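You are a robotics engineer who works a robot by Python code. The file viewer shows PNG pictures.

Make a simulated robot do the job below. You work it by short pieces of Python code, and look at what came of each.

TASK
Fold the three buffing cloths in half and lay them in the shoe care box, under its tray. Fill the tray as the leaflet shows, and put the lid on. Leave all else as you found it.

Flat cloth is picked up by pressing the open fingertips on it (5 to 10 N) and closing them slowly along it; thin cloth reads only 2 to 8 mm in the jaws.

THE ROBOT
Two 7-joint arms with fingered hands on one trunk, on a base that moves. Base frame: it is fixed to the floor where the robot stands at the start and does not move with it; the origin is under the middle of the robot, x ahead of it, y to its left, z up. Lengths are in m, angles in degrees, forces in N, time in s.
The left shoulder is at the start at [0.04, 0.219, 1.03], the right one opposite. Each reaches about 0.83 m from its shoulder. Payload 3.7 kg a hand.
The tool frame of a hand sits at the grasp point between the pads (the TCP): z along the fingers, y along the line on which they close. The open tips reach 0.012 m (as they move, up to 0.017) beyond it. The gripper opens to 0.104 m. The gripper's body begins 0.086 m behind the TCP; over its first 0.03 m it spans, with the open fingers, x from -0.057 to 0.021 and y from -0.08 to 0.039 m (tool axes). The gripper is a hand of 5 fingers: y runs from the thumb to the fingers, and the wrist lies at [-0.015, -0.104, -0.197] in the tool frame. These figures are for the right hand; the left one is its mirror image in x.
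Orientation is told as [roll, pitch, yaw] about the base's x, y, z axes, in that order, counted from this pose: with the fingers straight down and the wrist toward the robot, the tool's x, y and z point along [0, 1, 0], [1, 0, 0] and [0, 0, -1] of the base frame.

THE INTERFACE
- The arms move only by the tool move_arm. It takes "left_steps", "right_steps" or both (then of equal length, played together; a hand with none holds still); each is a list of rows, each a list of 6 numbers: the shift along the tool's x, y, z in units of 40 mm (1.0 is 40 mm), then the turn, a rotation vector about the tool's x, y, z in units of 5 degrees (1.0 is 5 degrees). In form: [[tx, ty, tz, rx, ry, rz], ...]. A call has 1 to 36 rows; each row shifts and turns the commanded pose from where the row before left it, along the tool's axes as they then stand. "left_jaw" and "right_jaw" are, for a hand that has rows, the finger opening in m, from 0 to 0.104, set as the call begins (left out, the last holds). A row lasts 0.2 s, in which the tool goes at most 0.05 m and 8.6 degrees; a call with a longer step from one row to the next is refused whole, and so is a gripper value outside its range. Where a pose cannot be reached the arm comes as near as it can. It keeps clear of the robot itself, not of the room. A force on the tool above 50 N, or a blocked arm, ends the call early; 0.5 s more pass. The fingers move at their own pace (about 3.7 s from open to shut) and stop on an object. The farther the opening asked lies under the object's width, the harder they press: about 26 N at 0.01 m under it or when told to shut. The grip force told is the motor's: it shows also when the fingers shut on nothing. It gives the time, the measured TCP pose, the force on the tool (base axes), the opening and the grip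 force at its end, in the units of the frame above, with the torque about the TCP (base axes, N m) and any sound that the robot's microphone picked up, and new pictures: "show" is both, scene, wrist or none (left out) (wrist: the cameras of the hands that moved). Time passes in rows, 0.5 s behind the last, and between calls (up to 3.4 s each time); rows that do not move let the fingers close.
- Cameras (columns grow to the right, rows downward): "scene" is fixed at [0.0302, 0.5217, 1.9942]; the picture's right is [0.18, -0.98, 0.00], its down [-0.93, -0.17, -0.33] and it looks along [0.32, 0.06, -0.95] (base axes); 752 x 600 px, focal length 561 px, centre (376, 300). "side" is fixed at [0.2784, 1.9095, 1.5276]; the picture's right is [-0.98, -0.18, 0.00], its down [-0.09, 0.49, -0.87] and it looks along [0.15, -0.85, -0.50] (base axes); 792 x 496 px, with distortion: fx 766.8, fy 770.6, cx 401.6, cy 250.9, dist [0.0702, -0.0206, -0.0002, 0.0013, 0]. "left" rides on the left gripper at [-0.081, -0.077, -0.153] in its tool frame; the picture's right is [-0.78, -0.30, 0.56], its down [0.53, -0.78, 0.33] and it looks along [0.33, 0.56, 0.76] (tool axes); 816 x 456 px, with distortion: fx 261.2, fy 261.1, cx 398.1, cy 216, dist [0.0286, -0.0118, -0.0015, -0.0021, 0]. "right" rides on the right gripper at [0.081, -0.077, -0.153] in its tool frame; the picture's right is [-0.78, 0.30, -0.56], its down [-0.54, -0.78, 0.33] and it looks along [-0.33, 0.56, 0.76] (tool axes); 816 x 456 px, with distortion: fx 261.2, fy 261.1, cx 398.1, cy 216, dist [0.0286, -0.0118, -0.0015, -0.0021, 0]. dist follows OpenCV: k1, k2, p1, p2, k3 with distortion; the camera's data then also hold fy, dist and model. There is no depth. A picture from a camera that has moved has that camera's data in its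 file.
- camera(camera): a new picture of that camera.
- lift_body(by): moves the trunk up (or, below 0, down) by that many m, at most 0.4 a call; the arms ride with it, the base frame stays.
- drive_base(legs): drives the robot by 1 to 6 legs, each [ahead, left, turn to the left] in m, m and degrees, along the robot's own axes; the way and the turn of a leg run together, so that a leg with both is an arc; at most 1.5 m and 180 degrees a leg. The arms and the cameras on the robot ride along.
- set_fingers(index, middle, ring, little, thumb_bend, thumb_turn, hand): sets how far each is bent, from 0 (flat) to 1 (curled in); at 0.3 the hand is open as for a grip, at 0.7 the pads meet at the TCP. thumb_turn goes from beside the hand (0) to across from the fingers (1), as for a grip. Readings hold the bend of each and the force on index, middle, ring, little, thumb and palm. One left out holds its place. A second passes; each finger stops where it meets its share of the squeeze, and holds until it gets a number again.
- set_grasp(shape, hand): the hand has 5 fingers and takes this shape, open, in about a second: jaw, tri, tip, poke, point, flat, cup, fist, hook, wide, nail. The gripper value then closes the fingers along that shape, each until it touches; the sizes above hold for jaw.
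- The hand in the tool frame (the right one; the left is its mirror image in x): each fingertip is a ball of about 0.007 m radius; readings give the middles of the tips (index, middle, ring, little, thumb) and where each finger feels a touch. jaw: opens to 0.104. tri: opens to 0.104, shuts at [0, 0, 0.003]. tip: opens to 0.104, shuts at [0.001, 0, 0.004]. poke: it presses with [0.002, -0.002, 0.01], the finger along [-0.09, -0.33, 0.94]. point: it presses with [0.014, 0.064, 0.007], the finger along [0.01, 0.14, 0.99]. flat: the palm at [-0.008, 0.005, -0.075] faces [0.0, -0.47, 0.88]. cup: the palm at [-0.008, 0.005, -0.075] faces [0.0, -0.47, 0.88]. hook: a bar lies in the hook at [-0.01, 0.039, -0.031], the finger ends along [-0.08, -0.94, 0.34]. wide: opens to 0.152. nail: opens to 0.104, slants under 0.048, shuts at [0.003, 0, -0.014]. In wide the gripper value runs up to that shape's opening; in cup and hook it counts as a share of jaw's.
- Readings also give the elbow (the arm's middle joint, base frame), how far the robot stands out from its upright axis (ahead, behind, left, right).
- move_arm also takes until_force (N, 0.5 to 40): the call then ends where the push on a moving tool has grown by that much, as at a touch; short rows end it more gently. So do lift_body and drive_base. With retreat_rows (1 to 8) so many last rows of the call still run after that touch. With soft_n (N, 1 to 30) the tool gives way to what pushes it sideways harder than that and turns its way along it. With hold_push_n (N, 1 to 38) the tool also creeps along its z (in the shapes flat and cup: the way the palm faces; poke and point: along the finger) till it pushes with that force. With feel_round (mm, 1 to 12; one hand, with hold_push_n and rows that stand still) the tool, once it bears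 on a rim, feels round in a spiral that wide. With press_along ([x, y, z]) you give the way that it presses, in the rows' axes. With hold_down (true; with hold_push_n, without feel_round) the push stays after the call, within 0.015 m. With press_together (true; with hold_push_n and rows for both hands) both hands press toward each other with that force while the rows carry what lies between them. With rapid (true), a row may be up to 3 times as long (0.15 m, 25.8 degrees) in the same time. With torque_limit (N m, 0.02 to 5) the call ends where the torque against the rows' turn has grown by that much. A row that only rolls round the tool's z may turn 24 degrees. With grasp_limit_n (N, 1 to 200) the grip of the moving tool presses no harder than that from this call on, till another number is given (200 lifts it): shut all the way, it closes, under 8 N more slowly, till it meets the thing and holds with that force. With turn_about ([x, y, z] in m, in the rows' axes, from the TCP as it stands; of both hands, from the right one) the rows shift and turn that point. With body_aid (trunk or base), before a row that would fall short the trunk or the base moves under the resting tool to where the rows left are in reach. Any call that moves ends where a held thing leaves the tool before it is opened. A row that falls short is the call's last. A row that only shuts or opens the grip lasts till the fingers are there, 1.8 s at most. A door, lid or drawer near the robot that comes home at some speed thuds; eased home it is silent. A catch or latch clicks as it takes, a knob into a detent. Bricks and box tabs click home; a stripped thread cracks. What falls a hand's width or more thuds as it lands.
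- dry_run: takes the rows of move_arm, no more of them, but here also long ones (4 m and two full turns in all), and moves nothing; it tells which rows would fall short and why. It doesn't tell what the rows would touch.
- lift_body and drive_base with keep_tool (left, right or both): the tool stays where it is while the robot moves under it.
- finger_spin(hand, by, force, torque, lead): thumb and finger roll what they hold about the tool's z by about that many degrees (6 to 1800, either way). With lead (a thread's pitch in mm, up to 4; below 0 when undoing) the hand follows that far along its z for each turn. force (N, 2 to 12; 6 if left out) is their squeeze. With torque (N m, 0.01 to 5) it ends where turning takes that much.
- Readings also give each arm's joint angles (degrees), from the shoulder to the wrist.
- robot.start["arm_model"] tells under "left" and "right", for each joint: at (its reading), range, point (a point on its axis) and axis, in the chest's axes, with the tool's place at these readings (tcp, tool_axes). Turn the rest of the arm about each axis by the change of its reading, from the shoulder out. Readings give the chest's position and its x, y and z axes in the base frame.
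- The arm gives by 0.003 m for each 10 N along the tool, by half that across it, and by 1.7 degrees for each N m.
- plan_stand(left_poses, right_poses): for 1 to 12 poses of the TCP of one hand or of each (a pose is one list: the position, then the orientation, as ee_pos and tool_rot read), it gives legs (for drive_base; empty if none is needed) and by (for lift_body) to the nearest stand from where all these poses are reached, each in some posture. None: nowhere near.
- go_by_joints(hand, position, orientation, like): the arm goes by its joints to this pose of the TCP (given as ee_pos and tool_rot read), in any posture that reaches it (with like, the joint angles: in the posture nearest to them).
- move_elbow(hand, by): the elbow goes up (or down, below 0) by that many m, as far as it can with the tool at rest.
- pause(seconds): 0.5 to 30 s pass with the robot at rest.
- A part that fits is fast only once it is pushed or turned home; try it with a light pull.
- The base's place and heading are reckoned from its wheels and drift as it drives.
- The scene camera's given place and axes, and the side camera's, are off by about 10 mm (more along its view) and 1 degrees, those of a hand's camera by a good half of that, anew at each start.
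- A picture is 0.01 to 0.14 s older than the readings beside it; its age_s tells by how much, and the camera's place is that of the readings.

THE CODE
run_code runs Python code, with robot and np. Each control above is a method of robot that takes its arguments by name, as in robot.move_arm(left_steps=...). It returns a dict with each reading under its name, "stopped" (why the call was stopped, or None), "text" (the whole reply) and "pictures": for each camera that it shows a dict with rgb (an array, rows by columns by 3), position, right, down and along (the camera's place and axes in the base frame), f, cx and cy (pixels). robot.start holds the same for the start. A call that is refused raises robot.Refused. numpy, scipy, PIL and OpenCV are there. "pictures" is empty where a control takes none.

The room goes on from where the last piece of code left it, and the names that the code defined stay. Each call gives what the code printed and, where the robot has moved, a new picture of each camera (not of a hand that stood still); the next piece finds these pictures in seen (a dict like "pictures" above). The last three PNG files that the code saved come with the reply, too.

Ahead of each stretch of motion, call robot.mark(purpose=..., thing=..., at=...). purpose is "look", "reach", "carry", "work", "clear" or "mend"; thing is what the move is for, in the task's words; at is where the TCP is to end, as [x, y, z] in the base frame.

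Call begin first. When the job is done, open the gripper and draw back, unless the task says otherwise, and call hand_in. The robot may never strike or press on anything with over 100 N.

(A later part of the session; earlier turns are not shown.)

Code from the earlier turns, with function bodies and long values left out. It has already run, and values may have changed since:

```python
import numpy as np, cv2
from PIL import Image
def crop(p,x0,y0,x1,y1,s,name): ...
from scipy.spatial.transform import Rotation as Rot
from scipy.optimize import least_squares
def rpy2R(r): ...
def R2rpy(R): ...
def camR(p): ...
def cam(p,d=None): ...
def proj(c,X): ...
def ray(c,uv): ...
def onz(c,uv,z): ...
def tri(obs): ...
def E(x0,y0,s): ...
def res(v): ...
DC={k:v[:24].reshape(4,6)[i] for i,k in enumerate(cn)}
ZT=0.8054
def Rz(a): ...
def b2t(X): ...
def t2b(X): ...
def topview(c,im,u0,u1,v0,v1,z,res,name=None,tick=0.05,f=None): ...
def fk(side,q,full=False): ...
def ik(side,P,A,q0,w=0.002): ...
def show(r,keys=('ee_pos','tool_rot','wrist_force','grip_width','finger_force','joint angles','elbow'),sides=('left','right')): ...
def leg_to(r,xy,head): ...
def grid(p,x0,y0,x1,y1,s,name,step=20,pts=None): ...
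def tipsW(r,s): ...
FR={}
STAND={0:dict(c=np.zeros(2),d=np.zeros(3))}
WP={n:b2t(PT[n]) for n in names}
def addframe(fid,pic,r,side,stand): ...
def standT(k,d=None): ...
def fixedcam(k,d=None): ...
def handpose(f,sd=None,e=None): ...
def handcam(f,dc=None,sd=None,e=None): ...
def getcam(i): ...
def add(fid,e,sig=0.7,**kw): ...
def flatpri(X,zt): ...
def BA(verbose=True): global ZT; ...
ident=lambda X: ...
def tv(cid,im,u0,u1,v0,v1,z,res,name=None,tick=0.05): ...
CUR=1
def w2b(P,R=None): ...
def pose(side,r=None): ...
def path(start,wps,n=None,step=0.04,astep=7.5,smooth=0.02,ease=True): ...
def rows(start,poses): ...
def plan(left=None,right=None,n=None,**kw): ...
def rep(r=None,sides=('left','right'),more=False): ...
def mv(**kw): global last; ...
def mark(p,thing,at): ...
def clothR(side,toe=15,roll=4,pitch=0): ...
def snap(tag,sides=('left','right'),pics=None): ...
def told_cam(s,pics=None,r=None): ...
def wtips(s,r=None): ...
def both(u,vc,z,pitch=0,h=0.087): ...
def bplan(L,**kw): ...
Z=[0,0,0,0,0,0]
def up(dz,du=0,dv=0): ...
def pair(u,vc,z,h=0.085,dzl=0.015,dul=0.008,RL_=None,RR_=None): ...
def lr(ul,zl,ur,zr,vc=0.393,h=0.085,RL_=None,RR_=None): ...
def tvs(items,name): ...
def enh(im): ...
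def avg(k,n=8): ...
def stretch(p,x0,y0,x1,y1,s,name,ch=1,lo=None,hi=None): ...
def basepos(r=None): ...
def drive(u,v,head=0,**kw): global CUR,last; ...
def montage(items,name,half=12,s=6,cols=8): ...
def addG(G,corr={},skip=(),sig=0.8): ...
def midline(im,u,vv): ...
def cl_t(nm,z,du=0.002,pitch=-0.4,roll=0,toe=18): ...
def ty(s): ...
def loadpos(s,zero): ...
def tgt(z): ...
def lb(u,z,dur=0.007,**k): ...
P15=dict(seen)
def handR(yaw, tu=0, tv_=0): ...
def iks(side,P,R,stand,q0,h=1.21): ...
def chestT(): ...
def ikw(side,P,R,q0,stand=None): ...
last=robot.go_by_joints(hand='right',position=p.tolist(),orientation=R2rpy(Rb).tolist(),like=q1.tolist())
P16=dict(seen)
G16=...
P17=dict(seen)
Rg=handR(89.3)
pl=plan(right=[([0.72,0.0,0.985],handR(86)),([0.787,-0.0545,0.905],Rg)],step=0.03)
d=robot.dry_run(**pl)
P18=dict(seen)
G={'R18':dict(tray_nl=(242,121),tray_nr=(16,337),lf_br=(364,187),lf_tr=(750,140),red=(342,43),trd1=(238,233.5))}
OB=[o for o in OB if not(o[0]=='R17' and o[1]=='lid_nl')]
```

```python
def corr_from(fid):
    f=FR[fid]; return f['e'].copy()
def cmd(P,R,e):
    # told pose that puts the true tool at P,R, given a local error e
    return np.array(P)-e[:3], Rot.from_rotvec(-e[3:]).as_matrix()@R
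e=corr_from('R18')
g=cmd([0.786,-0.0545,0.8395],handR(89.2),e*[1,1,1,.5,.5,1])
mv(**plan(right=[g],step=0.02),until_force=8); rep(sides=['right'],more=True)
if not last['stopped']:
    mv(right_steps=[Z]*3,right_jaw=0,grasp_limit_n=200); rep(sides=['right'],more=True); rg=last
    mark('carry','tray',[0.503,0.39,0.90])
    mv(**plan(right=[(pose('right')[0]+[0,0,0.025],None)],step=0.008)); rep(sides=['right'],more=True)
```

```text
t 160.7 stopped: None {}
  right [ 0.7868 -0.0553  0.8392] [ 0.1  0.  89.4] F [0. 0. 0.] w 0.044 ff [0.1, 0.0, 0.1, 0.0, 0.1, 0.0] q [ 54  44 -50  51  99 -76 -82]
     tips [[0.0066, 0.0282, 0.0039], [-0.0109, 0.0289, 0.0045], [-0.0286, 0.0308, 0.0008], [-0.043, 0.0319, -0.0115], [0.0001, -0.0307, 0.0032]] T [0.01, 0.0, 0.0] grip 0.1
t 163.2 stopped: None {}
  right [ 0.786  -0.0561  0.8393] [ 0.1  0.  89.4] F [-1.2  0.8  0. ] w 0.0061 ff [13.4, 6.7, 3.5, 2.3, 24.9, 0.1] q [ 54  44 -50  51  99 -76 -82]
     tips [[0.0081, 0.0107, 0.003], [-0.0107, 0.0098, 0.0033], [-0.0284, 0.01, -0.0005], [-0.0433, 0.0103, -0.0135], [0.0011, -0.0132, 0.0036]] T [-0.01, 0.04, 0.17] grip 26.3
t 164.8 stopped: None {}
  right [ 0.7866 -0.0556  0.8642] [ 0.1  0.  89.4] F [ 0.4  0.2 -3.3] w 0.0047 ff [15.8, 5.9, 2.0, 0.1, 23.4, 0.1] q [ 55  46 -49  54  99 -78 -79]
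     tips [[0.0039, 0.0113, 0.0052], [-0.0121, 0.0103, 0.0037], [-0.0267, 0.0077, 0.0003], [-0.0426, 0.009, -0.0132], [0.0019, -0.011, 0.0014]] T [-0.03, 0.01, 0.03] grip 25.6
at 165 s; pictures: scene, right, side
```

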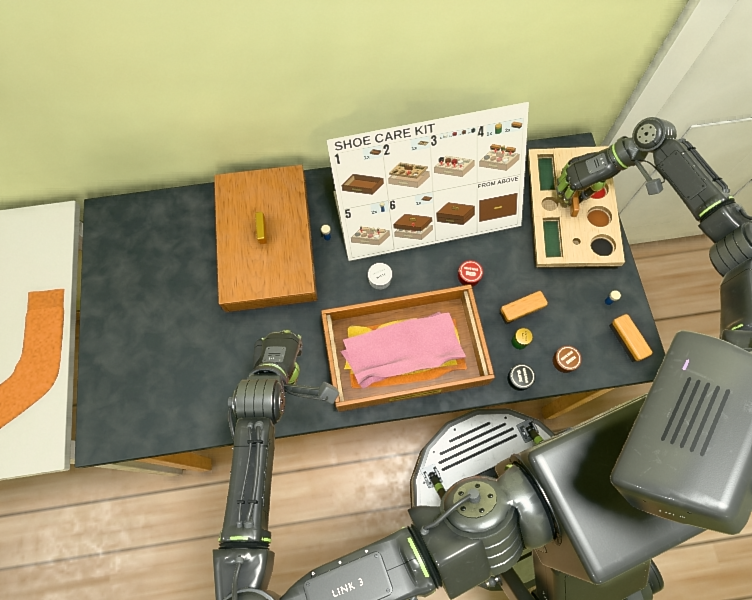

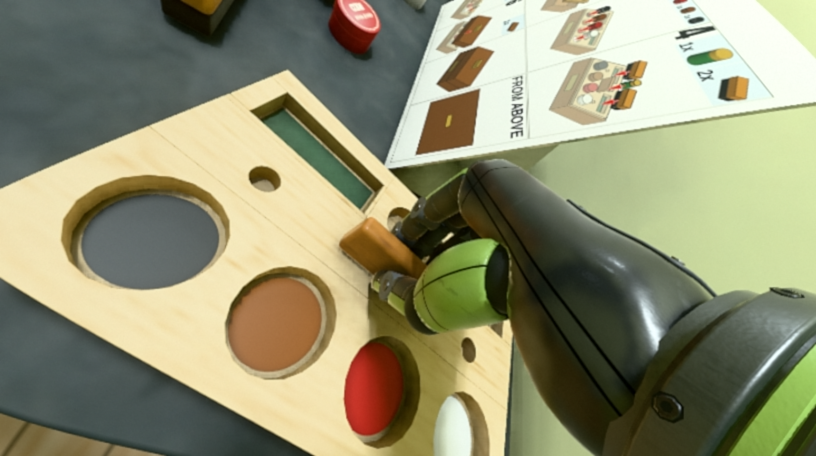

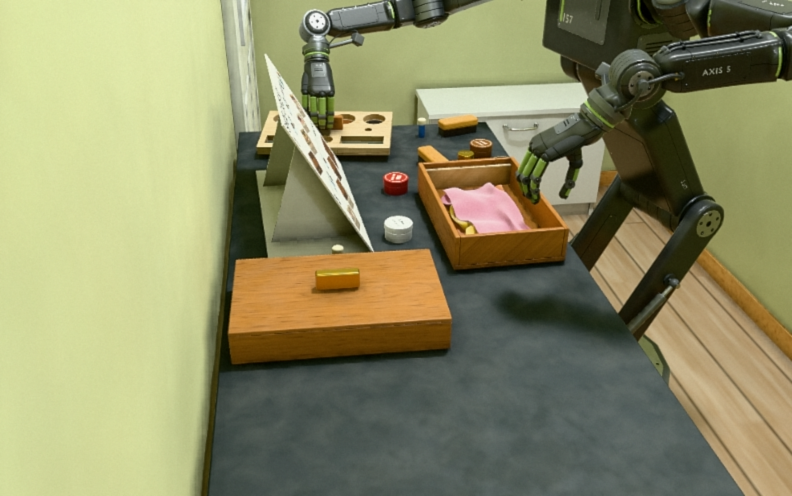

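```python
from scipy.ndimage import map_coordinates, gaussian_filter
def circ(c,r,z=0,n=40):
    t=np.linspace(0,2*np.pi,n,endpoint=False); return np.c_[c[0]+r*np.cos(t),c[1]+r*np.sin(t),np.full(n,z)],np.c_[-np.sin(t),np.cos(t),np.zeros(n)]
def seg(a,b,n=20):
    a=np.array(a,float);b=np.array(b,float); t=np.linspace(0.06,0.94,n)[:,None]; return a+(b-a)*t,np.tile((b-a)/np.linalg.norm(b-a),(n,1))
def rect(c,hx,hy,z=0,n=20):
    q=[(c[0]-hx,c[1]-hy,z),(c[0]+hx,c[1]-hy,z),(c[0]+hx,c[1]+hy,z),(c[0]-hx,c[1]+hy,z)]
    return [seg(q[i],q[(i+1)%4],n) for i in range(4)]
def cat(L): return np.vstack([a for a,b in L]),np.vstack([b for a,b in L])
TIN={'black':(-0.1105,-0.0528),'brown':(-0.0368,-0.0528),'red':(0.0368,-0.0528),'white':(0.1105,-0.0528)}
HX,HY=0.1540,0.0940
def traymodel(skip=(),outer=True):
    L=(rect((0,0),HX,HY,n=30) if outer else [])+[circ(c,0.0275) for k,c in TIN.items() if k not in skip]
    L+=[circ((x,0.004),0.009,n=16) for k,x in(('dL',-0.0993),('dR',0.0993)) if k not in skip]
    if 'balm' not in skip: L+=[circ((0,0.0555),0.0187,n=28)]
    for k,x in(('sL',-0.087),('sR',0.087)):
        if k not in skip: L+=rect((x,0.0555),0.0508,0.0192,n=10)
    return cat(L)
def handmask(im,side):
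    m=np.ones(im.shape[:2],bool); poly=np.array([(365,225),(395,195),(430,170),(470,152),(515,158),(580,195),(690,255),(720,285),(816,280),(816,456),(595,456),(520,380),(500,335),(440,365),(385,350),(360,325)])
    if side=='left': poly=np.c_[796-poly[:,0],poly[:,1]]
    return cv2.fillPoly(m.astype(np.uint8),[poly.astype(np.int32)],0).astype(bool)
def find_edges(c,im,X,Tn,rad,mask=None,thr=4.0,sg=0.7):
    g=[gaussian_filter(im[...,k].astype(float),sg) for k in range(3)]
    uv=proj(c,X); t=proj(c,X+Tn*1e-4)-uv; t/=np.linalg.norm(t,axis=1)[:,None]+1e-12; n=np.c_[-t[:,1],t[:,0]]
    s=np.arange(-rad-1,rad+1.01,0.25); pts=uv[:,None,:]+s[None,:,None]*n[:,None,:]
    prof=np.stack([np.mean([map_coordinates(gk,[(pts+o*t[:,None,:])[...,1],(pts+o*t[:,None,:])[...,0]],order=1,mode='nearest') for o in(-1,0,1)],0) for gk in g],-1)
    d=np.linalg.norm(prof[:,4:]-prof[:,:-4],axis=-1)/np.sqrt(3); ss=s[2:-2]
    i=np.argmax(d*np.exp(-0.5*(ss/(1.2*rad))**2),1); H,W=im.shape[:2]
    Y=(X-c['t'])@c['R']
    ok=(uv[:,0]>3)&(uv[:,0]<W-4)&(uv[:,1]>3)&(uv[:,1]<H-4)&(d[np.arange(len(i)),i]>thr)&(i>0)&(i<len(ss)-1)&(Y[:,2]>0)&(np.hypot(Y[:,0],Y[:,1])<2*Y[:,2])
    if mask is not None: ok&=mask[np.clip(uv[:,1].astype(int),0,H-1),np.clip(uv[:,0].astype(int),0,W-1)]
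    return uv+ss[i][:,None]*n,n,ok
def fitpose(views,model,P,R,rads=(5,3,2,1.5),free=(0,1,2,3,4,5)):
    M,Tn=model; P=np.array(P,float); free=list(free)
    for rad in rads:
        ed=[find_edges(c,im,P+M@R.T,Tn@R.T,rad,mk) for c,im,mk in views]
        def f(x):
            v=np.zeros(6); v[free]=x; X=P+v[:3]+M@(Rot.from_rotvec(v[3:]).as_matrix()@R).T
            return np.concatenate([((proj(c,X[ok])-q[ok])*n[ok]).sum(1) for (c,im,mk),(q,n,ok) in zip(views,ed)])
        s=least_squares(f,np.zeros(len(free)),loss='cauchy',f_scale=0.3*rad,x_scale=0.002); v=np.zeros(6); v[free]=s.x
        P=P+v[:3]; R=Rot.from_rotvec(v[3:]).as_matrix()@R
    return P,R,(len(s.fun),round(float(np.median(abs(s.fun))),2))
def overlay(c,im,X,name,box=None,s=1.7):
    x0,y0,x1,y1=box or (0,0,im.shape[1],im.shape[0]); o=cv2.resize(np.ascontiguousarray(im[y0:y1,x0:x1]),None,fx=s,fy=s,interpolation=cv2.INTER_CUBIC)
    for q in proj(c,X):
        if x0<=q[0]<x1 and y0<=q[1]<y1: cv2.circle(o,(int(round((q[0]-x0+.5)*s-.5)),int(round((q[1]-y0+.5)*s-.5))),1,(0,0,255),-1)
    if name: Image.fromarray(o).save(name)
    return o
def pnp(c,Xm,uv,P,R):
    s=least_squares(lambda v:(proj(c,P+v[:3]+np.array(Xm)@(Rot.from_rotvec(v[3:]).as_matrix()@R).T)-uv).ravel(),np.zeros(6)); return P+s.x[:3],Rot.from_rotvec(s.x[3:]).as_matrix()@R
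def eul(R): return Rot.from_matrix(R).as_euler('xyz',degrees=True).round(1)
TM=traymodel()
P,R,q=fitpose([(getcam('R18'),P18['right']['rgb'],handmask(P18['right']['rgb'],'right'))],TM,[0.7885,-0.059,0.8235],Rz(-0.85)); print('on table',P,eul(R),q)
c=told_cam('right'); im=seen['right']['rgb']; MR=handmask(im,'right'); ML=handmask(im,'left')
P,R=pnp(c,[(-HX,HY,0),(-0.0993,0.004,0),(0.0993,0.004,0),(-0.1378,0.0747,0),(-0.1378,0.0363,0),(-0.0362,0.0747,0),(-0.0362,0.0363,0),(-0.0368,-0.0528,0)],np.array([(288,69),(264,179),(468,349),(289,92),(249,110),(384,185),(362,212),(283,323)]),np.array([0.7885,-0.059,0.848]),Rz(-5))
P,R,q=fitpose([(c,im,MR)],TM,P,R); print('in hand',P,eul(R),q)
Ph,Rh=pose('right'); TH_=(Rh.T@(P-Ph),Rh.T@R); print(TH_[0])
overlay(c,im,P+TM[0]@R.T,'a.png',(0,40,560,456),2)
o1=overlay(fixedcam('scene'),seen['scene']['rgb'],P+TM[0]@R.T,None,(510,135,650,285),4); o2=overlay(fixedcam('side'),seen['side']['rgb'],P+TM[0]@R.T,None,(245,60,405,210),4); Image.fromarray(np.hstack([o1,o2])).save('b.png')
```

```text
on table [ 0.7889 -0.0589  0.8228] [ 0.2 -0.1 -0.8] (314, 0.27)
in hand [ 0.7863 -0.061   0.8472] [ -5.5   0.9 -10.6] (263, 0.29)
[ 0.0002 -0.0054  0.017 ]
at 165 s; pictures: a.png, b.png
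```

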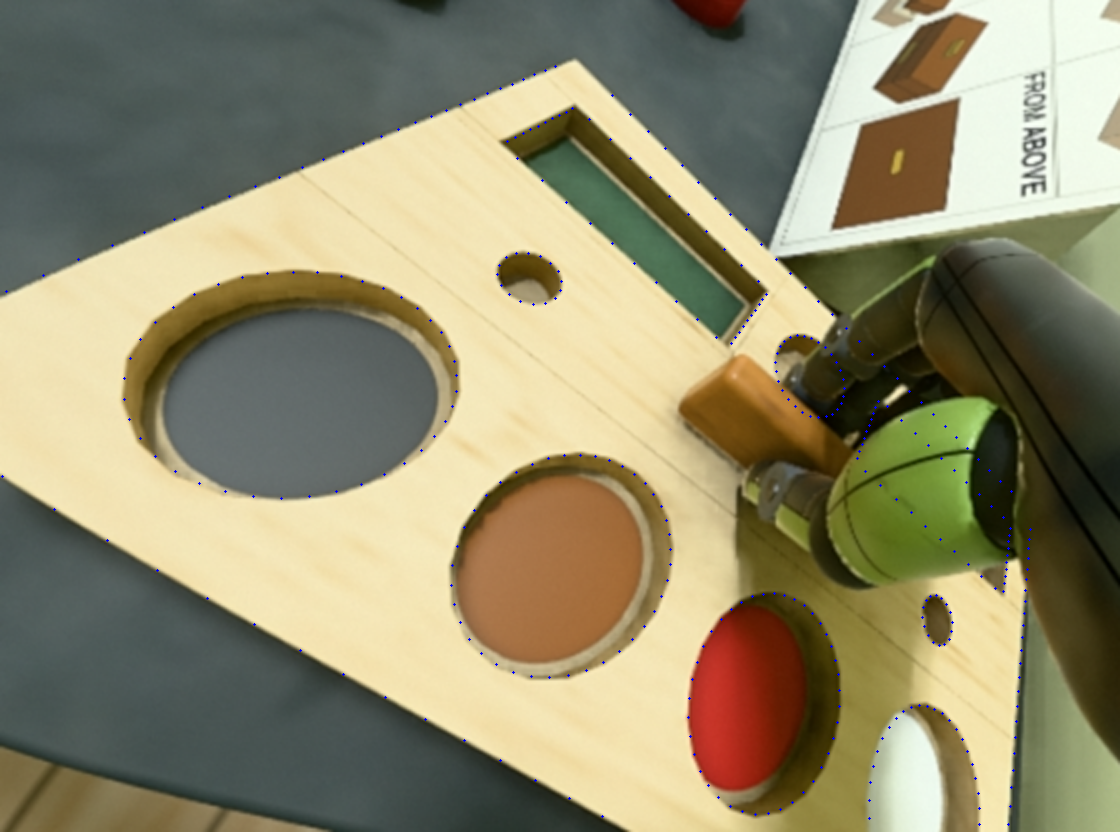

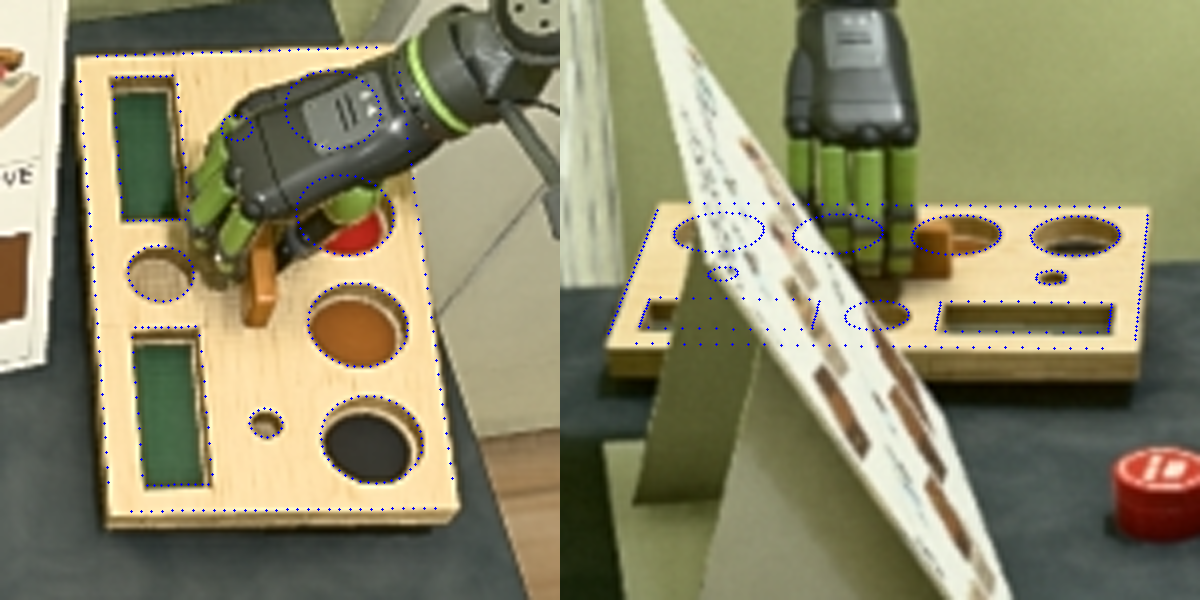

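```python
def hand_for(P,R,T): 
    Rh=R@T[1].T; return np.array(P)-Rh@T[0],Rh
W=[hand_for(p,Rz(y),TH_) for p,y in[([0.775,-0.068,0.92],-12),([0.66,-0.04,0.945],-35),([0.60,0.11,0.945],-60),([0.591,0.273,0.945],-73.3)]]
ps=path(pose('right'),W,step=0.03,astep=6)
a,b,c_=WP['lf_br'],WP['lf_bl'],WP['lf_tr']; s_,t_=np.meshgrid(np.linspace(0,1,40),np.linspace(0,1,40)); LF=a+s_.ravel()[:,None]*(b-a)+t_.ravel()[:,None]*(c_-a)
from scipy.spatial import cKDTree
LT=cKDTree(LF); O=cat(rect((0,0),HX,HY,-0.022,30))[0]
print([round(LT.query(p+R_@TH_[0]+O@(R_@TH_[1]).T)[0].min(),3) for p,R_ in ps])
pl=dict(right_steps=rows(pose('right'),ps)); d=robot.dry_run(**pl); print(len(ps),d['text'].split('\n')[0])
if d['text'].startswith('every row'):
    mv(**pl); rep(sides=['right'],more=True)
    if not last['stopped']: drive(0.06,0.36,0); rep(more=True)
```

```text
[np.float64(0.03), np.float64(0.037), np.float64(0.043), np.float64(0.048), np.float64(0.055), np.float64(0.065), np.float64(0.078), np.float64(0.082), np.float64(0.076), np.float64(0.071), np.float64(0.07), np.float64(0.071), np.float64(0.074), np.float64(0.076), np.float64(0.079), np.float64(0.081), np.float64(0.084), np.float64(0.087), np.float64(0.09), np.float64(0.091)]
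20 every row is in reach
t 169.4 stopped: None {}
  right [0.5937 0.2753 0.9627] [-1.9 -5.4 27. ] F [ 0.1  0.1 -3.3] w 0.0052 ff [14.9, 4.3, 3.6, 0.0, 22.4, 0.0] q [  53   14  -65  116   19 -101   60]
     tips [[0.002, 0.0113, 0.0042], [-0.0111, 0.0107, 0.0034], [-0.0275, 0.0071, -0.0008], [-0.0426, 0.009, -0.0132], [-0.0022, -0.0124, 0.0029]] T [0.01, 0.03, 0.0] grip 25.8
leg [ -0.08    0.24  -14.849] base (array([0.061 , 0.3629]), np.float64(0.04850880296192983))
t 171.9 stopped: None {}
  left [0.473  0.7472 0.9791] [ -0.3  -0.  -24. ] F [-0.1 -0.1  0.7] w 0.0329 ff [0.0, 0.0, 0.0, 0.0, 0.0, 0.1] q [ 48  93 -56 116  89 -45  -1]
     tips [[-0.0065, 0.024, 0.0045], [0.0113, 0.0233, 0.004], [0.0282, 0.0248, 0.0], [0.0432, 0.0261, -0.0125], [0.0006, -0.0252, 0.0027]] T [0.03, 0.04, 0.0] grip 0.1
  right [0.5075 0.3876 0.9626] [-1.9 -5.5 12.1] F [ 0.3 -0.1 -3.4] w 0.0049 ff [14.3, 4.1, 4.6, 0.0, 22.8, 0.0] q [  53   14  -65  116   19 -101   60]
     tips [[0.0071, 0.0108, 0.005], [-0.0111, 0.0107, 0.0034], [-0.0275, 0.0071, -0.0008], [-0.0426, 0.009, -0.0132], [0.0004, -0.0134, 0.0033]] T [0.02, 0.05, 0.02] grip 25.6
at 172 s; pictures: scene, right, left, side
```

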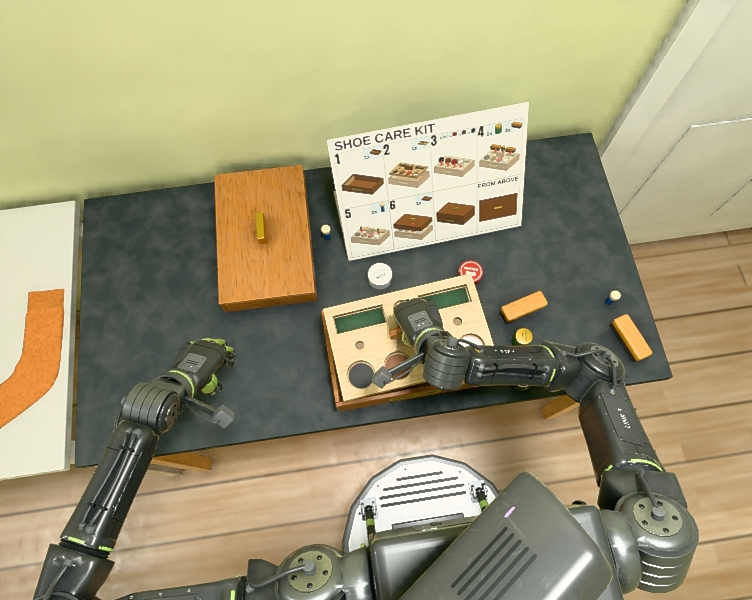

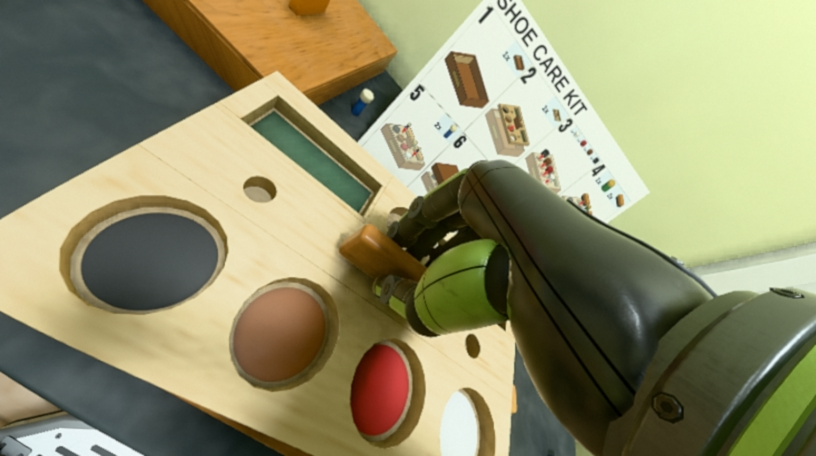

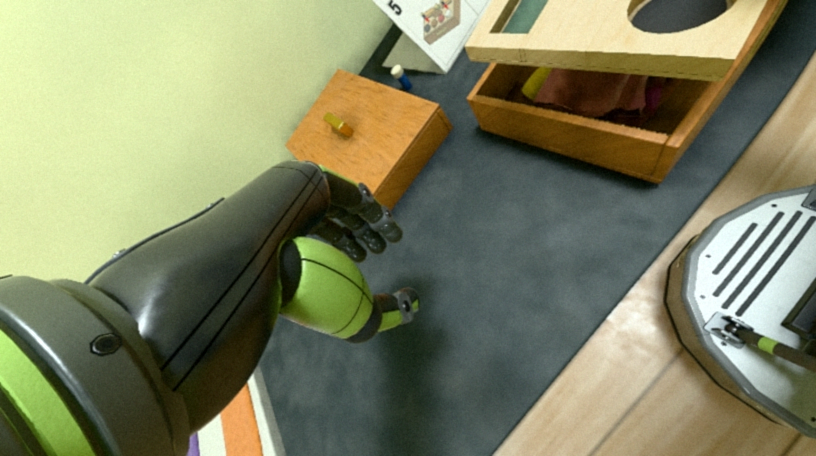

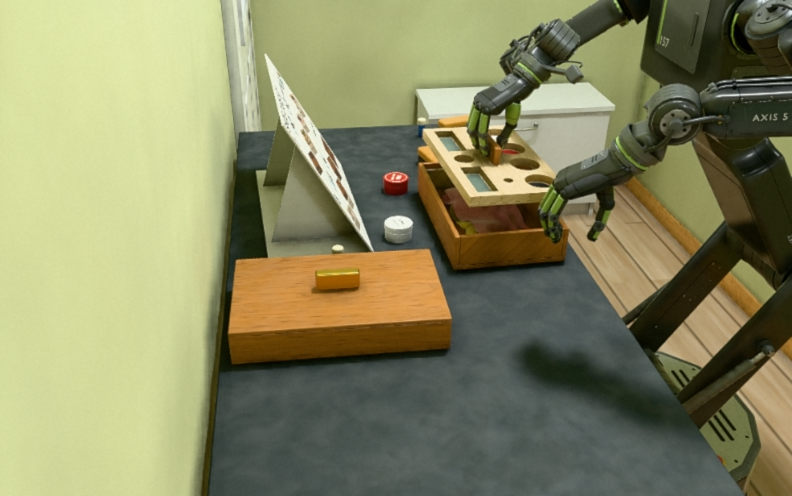

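```python
csc=fixedcam('scene'); cs=fixedcam('side')
BC=np.mean([WP[k] for k in('bx_fl','bx_fr','bx_nr','bx_nl')],0); print(BC)
# box frame like the tray: X toward -v, Y toward +u
views=[(csc,P17['scene']['rgb'],None),(cs,P16['side']['rgb'],None),(getcam('R16'),P16['right']['rgb'],MR),(getcam('L17'),P17['left']['rgb'],ML),(getcam('R15'),P15['right']['rgb'],MR),(getcam('L15'),P15['left']['rgb'],ML)]
def boxmodel(hx,hy,w=0.008): return cat(rect((0,0),hx,hy,n=30)+rect((0,0),hx-w,hy-w,n=30))
for hx,hy in[(0.1645,0.104),(0.165,0.1045),(0.164,0.1035)]:
    P,R,q=fitpose(views,boxmodel(hx,hy),BC,Rz(-88.3),rads=(2,1.5,1.5)); print(hx,hy,P,eul(R),q)
BM=boxmodel(0.1645,0.104); BP,BR,q=fitpose(views,BM,BC,Rz(-88.3),rads=(2,1.5,1.5),free=(0,1,2,5)); print('box',BP,eul(BR))
print('box, fixed cams only',*[x if i!=1 else eul(x) for i,x in enumerate(fitpose(views[:2],BM,BP,BR,rads=(1.5,1.5),free=(0,1,2,5)))])
A={k:avg(k,4) for k in('right','left','scene','side')}
def refit_in_hand(side,model,T,im,rads=(12,8,5,3,2,1.5)):
    Ph,Rh=pose(side); P,R,q=fitpose([(told_cam(side,{side:im}),im['rgb'],MR if side=='right' else ML)],model,Ph+Rh@T[0],Rh@T[1],rads=rads); return P,R,q,(Rh.T@(P-Ph),Rh.T@R)
P,R,q,TH_=refit_in_hand('right',TM,TH_,A['right']); print('tray by hand cam',P,eul(R),q,TH_[0])
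P2,R2,q=fitpose([(csc,A['scene']['rgb'],None),(cs,A['side']['rgb'],None)],TM,P,R,rads=(3,2,1.5,1.5)); print('tray by fixed cams',P2,eul(R2),q)
o1=overlay(csc,A['scene']['rgb'],P2+TM[0]@R2.T,None,(310,265,510,415),4); o2=overlay(cs,A['side']['rgb'],np.r_[P2+TM[0]@R2.T,BP+BM[0]@BR.T],None,(405,110,585,260),4); Image.fromarray(np.hstack([o1,o2])).save('b.png')
o1=overlay(csc,P17['scene']['rgb'],BP+BM[0]@BR.T,None,(310,275,510,425),4); o2=overlay(getcam('R16'),P16['right']['rgb'],BP+BM[0]@BR.T,None,(150,0,400,300),2); Image.fromarray(np.hstack([o1,o2])).save('a.png')
```

```text
[0.5029 0.3882 0.8721]
0.1645 0.104 [0.503  0.3884 0.8721] [  0.3  -0.  -88.4] (1170, 0.45)
0.165 0.1045 [0.5032 0.3886 0.8717] [  0.2  -0.1 -88.4] (1153, 0.27)
0.164 0.1035 [0.5027 0.3882 0.8727] [  0.5   0.  -88.4] (1175, 0.49)
box [0.5031 0.3884 0.8723] [  0.    0.  -88.4]
box, fixed cams only [0.5019 0.3878 0.8706] [  0.    0.  -88.2] (466, 0.3)
tray by hand cam [0.5026 0.3835 0.9448] [  2.2  -1.3 -84.8] (262, 0.27) [-0.0024 -0.0074  0.0173]
tray by fixed cams [0.4986 0.3854 0.9443] [  2.2  -1.5 -84.7] (782, 0.25)
at 172 s; pictures: b.png, a.png
```

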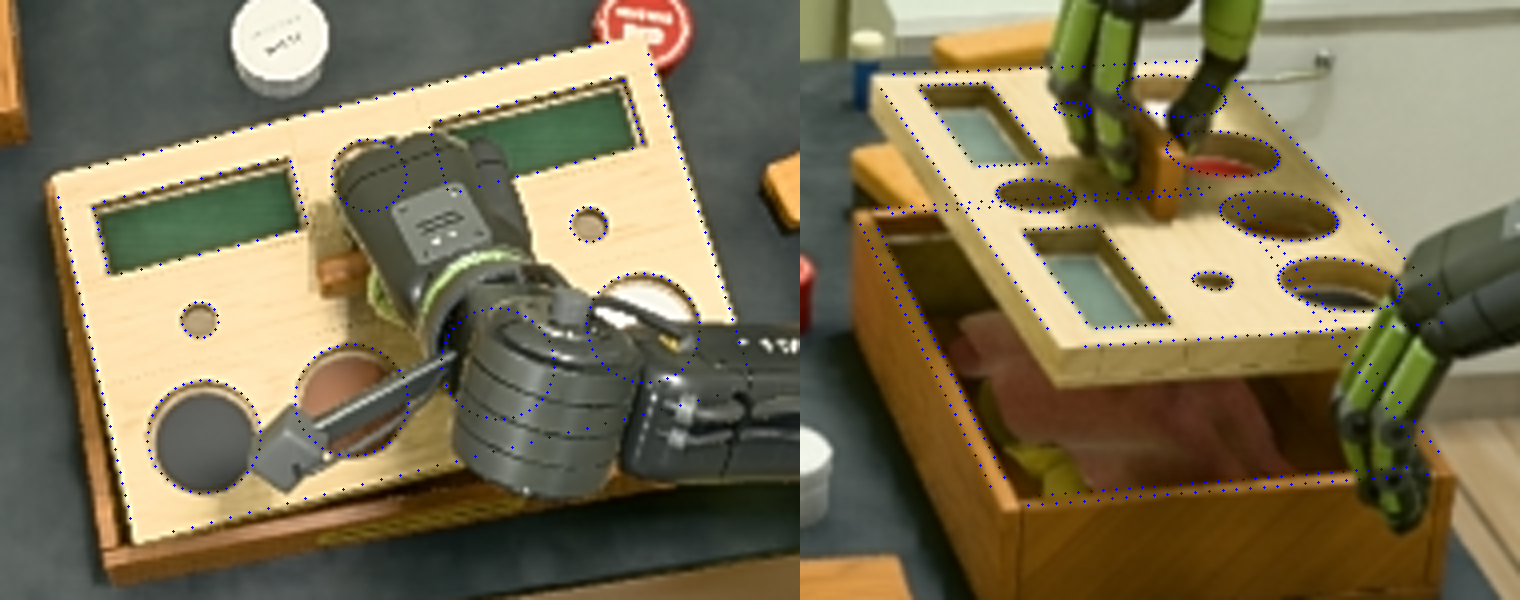

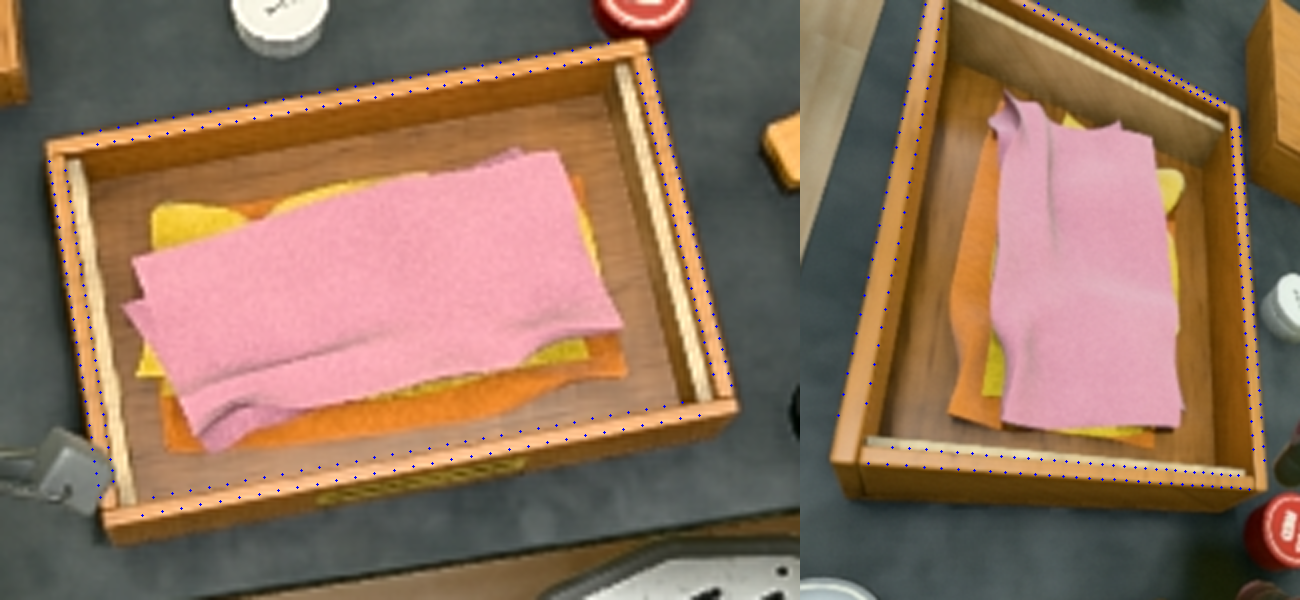

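```python
BM=boxmodel(0.165,0.1045); BP=np.array([0.5022,0.388,0.871]); BR=Rz(-88.3)
def move_obj(side,P,R,Pn,Rn):
    Ph,Rh=pose(side); D=Rn@R.T; return np.array(Pn)+D@(Ph-P),D@Rh
mv(**plan(right=[move_obj('right',P2,R2,[BP[0],BP[1],0.902],BR)],step=0.012,astep=2)); rep(sides=['right'])
A={k:avg(k,3) for k in('right','left','scene','side')}
P,R,q,TH_=refit_in_hand('right',TM,TH_,A['right'],rads=(8,5,3,2,1.5)); print('tray by hand cam',P,eul(R),q,TH_[0])
P2,R2,q=fitpose([(csc,A['scene']['rgb'],None),(cs,A['side']['rgb'],None)],TM,P+[-0.004,0.002,0],R,rads=(2,1.5,1.5)); print('tray by fixed cams',P2,eul(R2),q)
grid(A['left'],440,0,816,200,3.5,'a.png')
```

```text
t 173.7 stopped: None {}
  right [0.512  0.389  0.9201] [ 0.  -3.7  8.5] F [ 0.2  0.6 -3.8] w 0.0045 ff [16.2, 3.8, 4.2, 0.0, 24.2, 0.0] q [ 48  14 -66 112  15 -97  63]
tray by hand cam [0.5062 0.3865 0.9021] [ -0.8   1.9 -90.7] (264, 0.27) [-0.0016 -0.0073  0.0176]
tray by fixed cams [0.502  0.3876 0.9012] [ -0.9   1.3 -90.7] (781, 0.25)
at 174 s; pictures: scene, right, side, a.png
```

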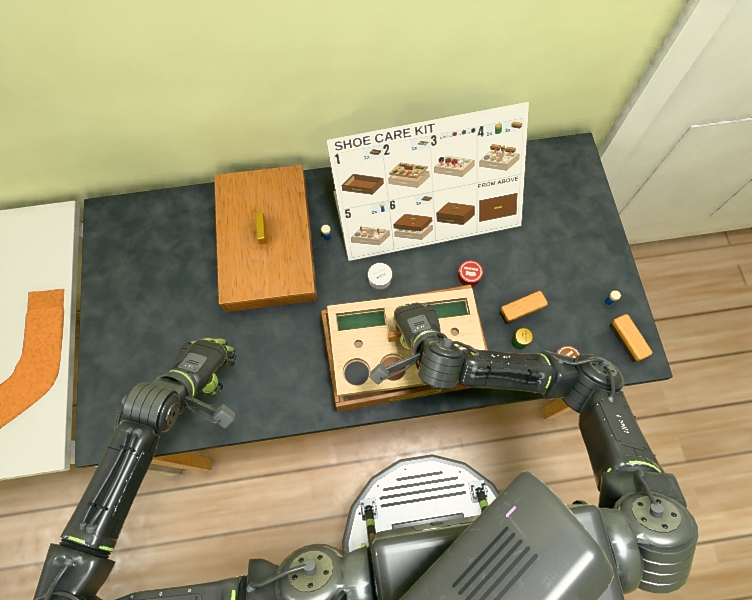

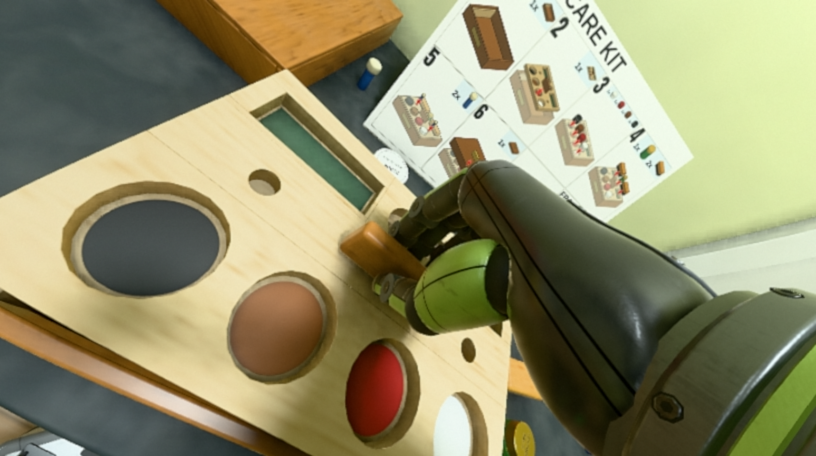

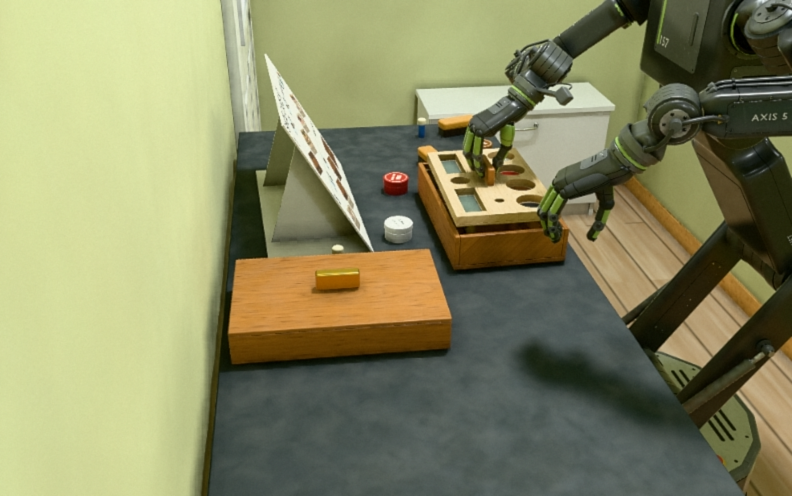

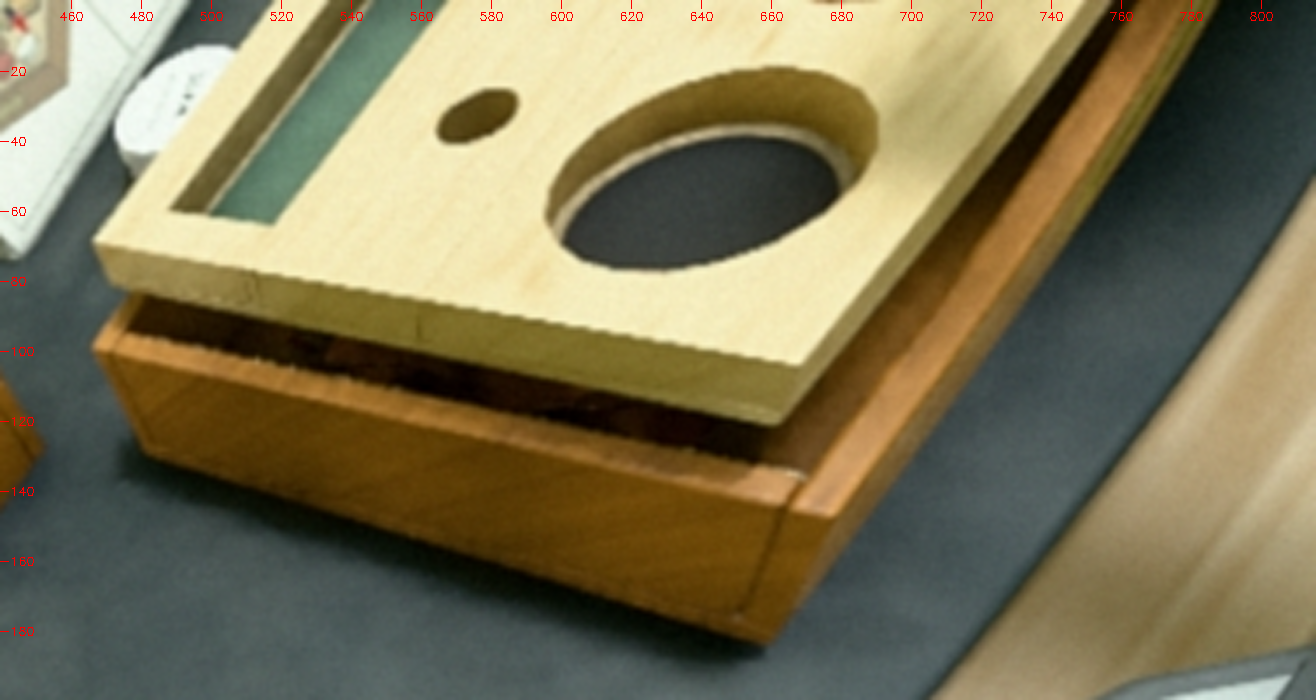

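```python
for i in range(4):
    last=robot.pause(seconds=0.5); im=robot.camera(camera='right')['pictures']['right']
    P,R,q,T_=refit_in_hand('right',TM,TH_,im,rads=(8,5,3,2,1.5)); print(last['time_s'],P,eul(R),q,last['right_fingertips'][0],last['right_fingertips'][4],last['right_finger forces'])
```

```text
174.2 [0.5064 0.3862 0.9023] [ -0.8   1.7 -91.3] (262, 0.26) [0.0043, 0.0123, 0.0049] [0.0014, -0.0123, 0.0026] [15.0, 4.2, 3.3, 0.0, 22.4, 0.0]
174.7 [0.5063 0.3858 0.9025] [ -0.6   1.7 -90.7] (264, 0.26) [0.0057, 0.0106, 0.0041] [0.0004, -0.0127, 0.0025] [15.4, 3.6, 4.2, 0.0, 23.2, 0.1]
175.2 [0.5065 0.3841 0.9025] [  0.1   0.5 -93.2] (263, 0.28) [0.0034, 0.0116, 0.0041] [-0.0006, -0.0142, 0.0034] [15.5, 3.4, 4.2, 0.1, 23.2, 0.1]
175.7 [0.5065 0.3841 0.9024] [  0.3   0.7 -92.4] (267, 0.27) [0.0034, 0.0116, 0.0041] [-0.0006, -0.0142, 0.0034] [15.9, 3.4, 3.9, 0.1, 23.2, 0.0]
at 176 s; pictures: scene, side
```

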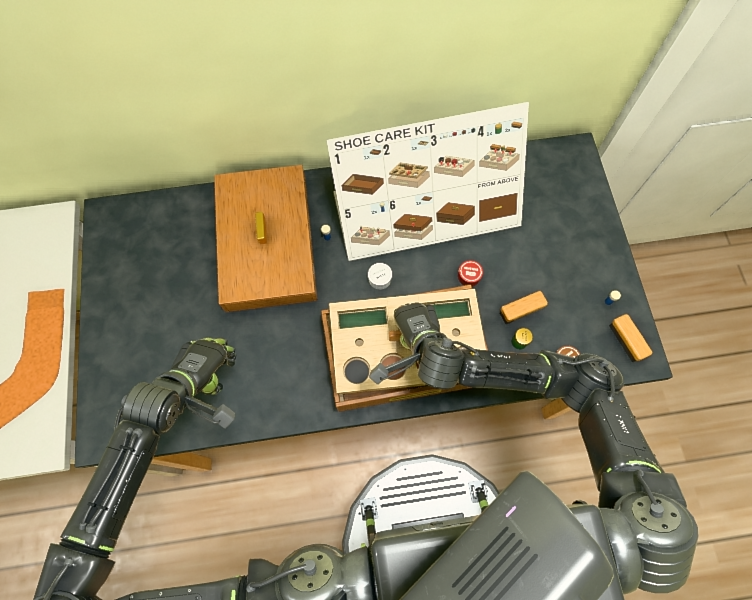

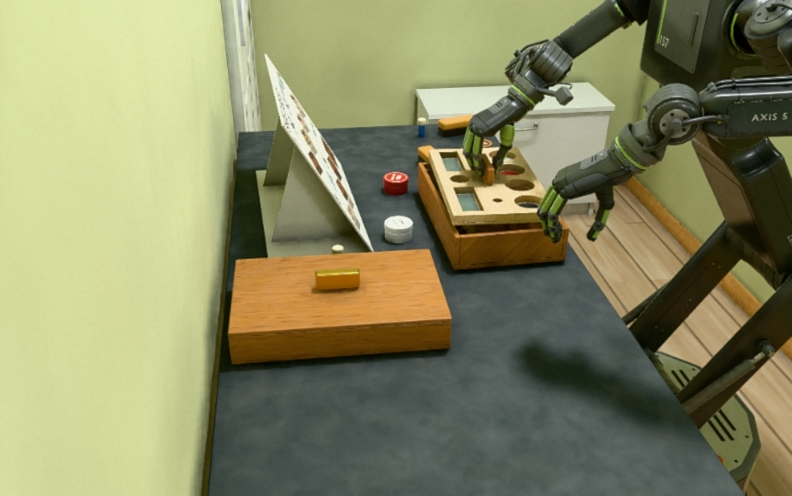

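```python
def tray_now(n=1):
    global TH_
    A={k:avg(k,n) for k in('right','scene','side')}
    P,R,q,TH_=refit_in_hand('right',TM,TH_,A['right'],rads=(10,6,3,2,1.5))
    P2,R2,q2=fitpose([(csc,A['scene']['rgb'],None),(cs,A['side']['rgb'],None)],TM,P+[-0.004,0.0015,0],R,rads=(2,1.5,1.5)); print('tray',P,eul(R),q,'| fixed',P2,eul(R2),q2)
    return P2,R2
P2,R2=tray_now()
a=move_obj('right',P2,R2,[BP[0],BP[1],0.897],BR); b=(a[0]-[0,0,0.019],a[1])
ps=path(pose('right'),[a],n=3)+path(a,[b],n=6)
mv(right_steps=rows(pose('right'),ps),until_force=2.5); rep(sides=['right']); P2,R2=tray_now()
```

```text
tray [0.5065 0.3841 0.9024] [  0.3   0.7 -92.4] (266, 0.26) | fixed [0.5024 0.3857 0.9019] [  0.1   0.5 -92.3] (784, 0.25)
t 178.1 stopped: stopped in row 9 (right hand): the force on the tool changed by as much as was asked; the commanded pose now lies on the row's line, as far along as the tool got {}
  right [0.511  0.3926 0.8979] [-0.6 -3.3 12.3] F [ 0.4 -0.1 -2.3] w 0.005 ff [16.3, 4.1, 2.8, 0.0, 23.2, 0.0] q [ 47  15 -68 110  15 -92  60]
tray [0.5066 0.3868 0.8804] [  0.1   0.1 -87.7] (265, 0.43) | fixed [0.5023 0.3881 0.8796] [ -0.1  -0.2 -87.7] (779, 0.25)
at 178 s; pictures: scene, right, side
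```

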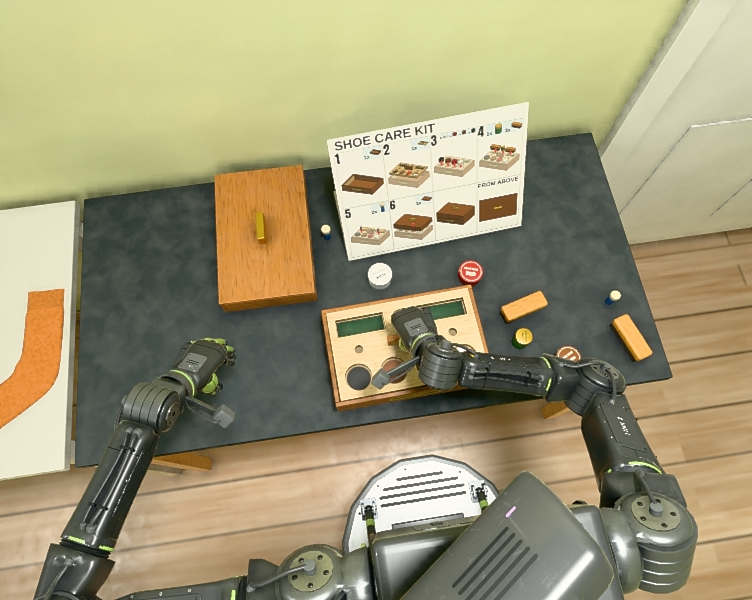

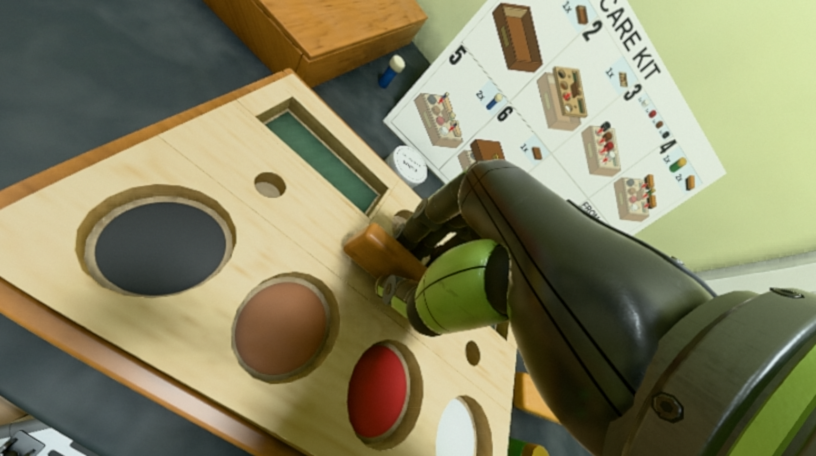

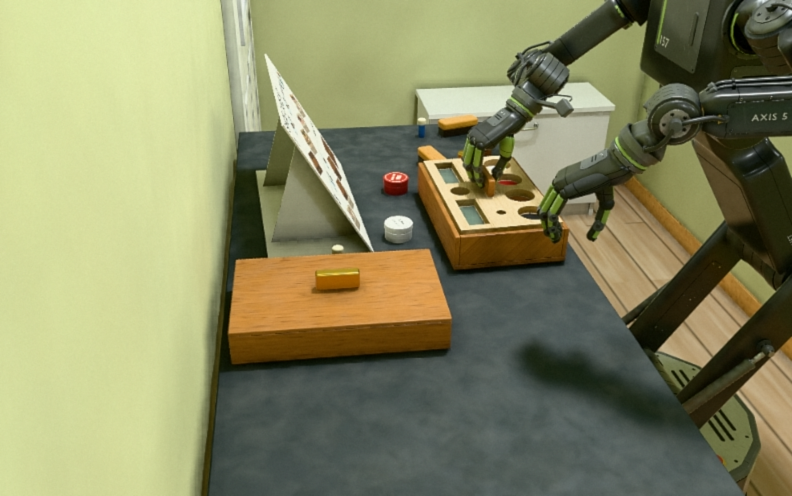

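```python
mv(right_steps=rows(pose('right'),path(pose('right'),[(pose('right')[0]-[0,0,0.002],None)],n=1))); rep(sides=['right'])
mark('clear','tray',[0.51,0.39,0.96])
mv(right_steps=[Z]*3,right_jaw=0.035); rep(sides=['right'])
def fitcircle(views,P,r,rads=(4,2.5,1.5),n=48,fixz=False,fixr=False,R=np.eye(3)):
    P=np.array(P,float); U,Tn=circ((0,0),1,n=n); U=U@R.T; Tn=Tn@R.T
    fr=[0,1]+([] if fixz else [2])+([] if fixr else [3])
    for rad in rads:
        ed=[find_edges(c,im,P+U*r,Tn,rad,mk) for c,im,mk in views]
        def f(x):
            v=np.zeros(4); v[fr]=x; X=P+v[:3]+U*(r+v[3]); return np.concatenate([((proj(c,X[ok])-q[ok])*n_[ok]).sum(1) for (c,im,mk),(q,n_,ok) in zip(views,ed)])
        s=least_squares(f,np.zeros(len(fr)),loss='cauchy',f_scale=0.3*rad,x_scale=0.002); v=np.zeros(4); v[fr]=s.x; P=P+v[:3]; r+=v[3]
    return P,r,(len(s.fun),round(float(np.median(abs(s.fun))),2))
for k in('black','brown','red','white','balm','d1','d2','b1','b2'): print(k,WP[k])
ims=[]
for k,f,r_ in[('black','R16',0.026),('black','L0',0.026),('brown','R0',0.026),('brown','L0',0.026),('red','R17',0.026),('balm','R16',0.0175),('balm','L0',0.0175),('d2','R0',0.0105)]:
    c=getcam(f); uv=proj(c,WP[k])[0].astype(int); P_=WP[k]; hw=55 if r_>0.02 and k!='red' else 33
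    X=np.r_[P_+circ((0,0),r_)[0],np.r_[P_[:2],ZT]+circ((0,0),r_)[0]]
    ims.append(cv2.resize(overlay(c,FR[f]['pic']['rgb'],X,None,(uv[0]-hw,uv[1]-hw+4,uv[0]+hw,uv[1]+hw+4),165/hw),(330,330)))
Image.fromarray(np.vstack([np.hstack(ims[:4]),np.hstack(ims[4:])])).save('a.png')
```

```text
t 178.5 stopped: None {}
  right [0.511  0.3926 0.8977] [-0.5 -3.5 12.3] F [ 0.2 -0.7  1.1] w 0.005 ff [16.6, 4.2, 2.9, 0.0, 23.7, 0.0] q [ 47  15 -68 110  15 -91  60]
t 180.9 stopped: None {}
  right [0.5108 0.3928 0.8978] [-0.6 -3.3 12.4] F [0.5 0.5 0.3] w 0.0342 ff [0.1, 0.1, 0.0, 0.0, 0.0, 0.1] q [ 47  15 -68 110  15 -92  60]
black [0.4042 0.1525 0.832 ]
brown [0.4284 0.0457 0.8346]
red [0.657  0.2107 0.8336]
white [0.682 0.416 0.833]
balm [0.4867 0.1324 0.8469]
d1 [0.8068 0.5251 0.8487]
d2 [ 0.5484 -0.0876  0.8485]
b1 [0.5555 0.1125 0.8411]
b2 [ 0.4525 -0.101   0.8399]
at 181 s; pictures: scene, right, side, a.png
```

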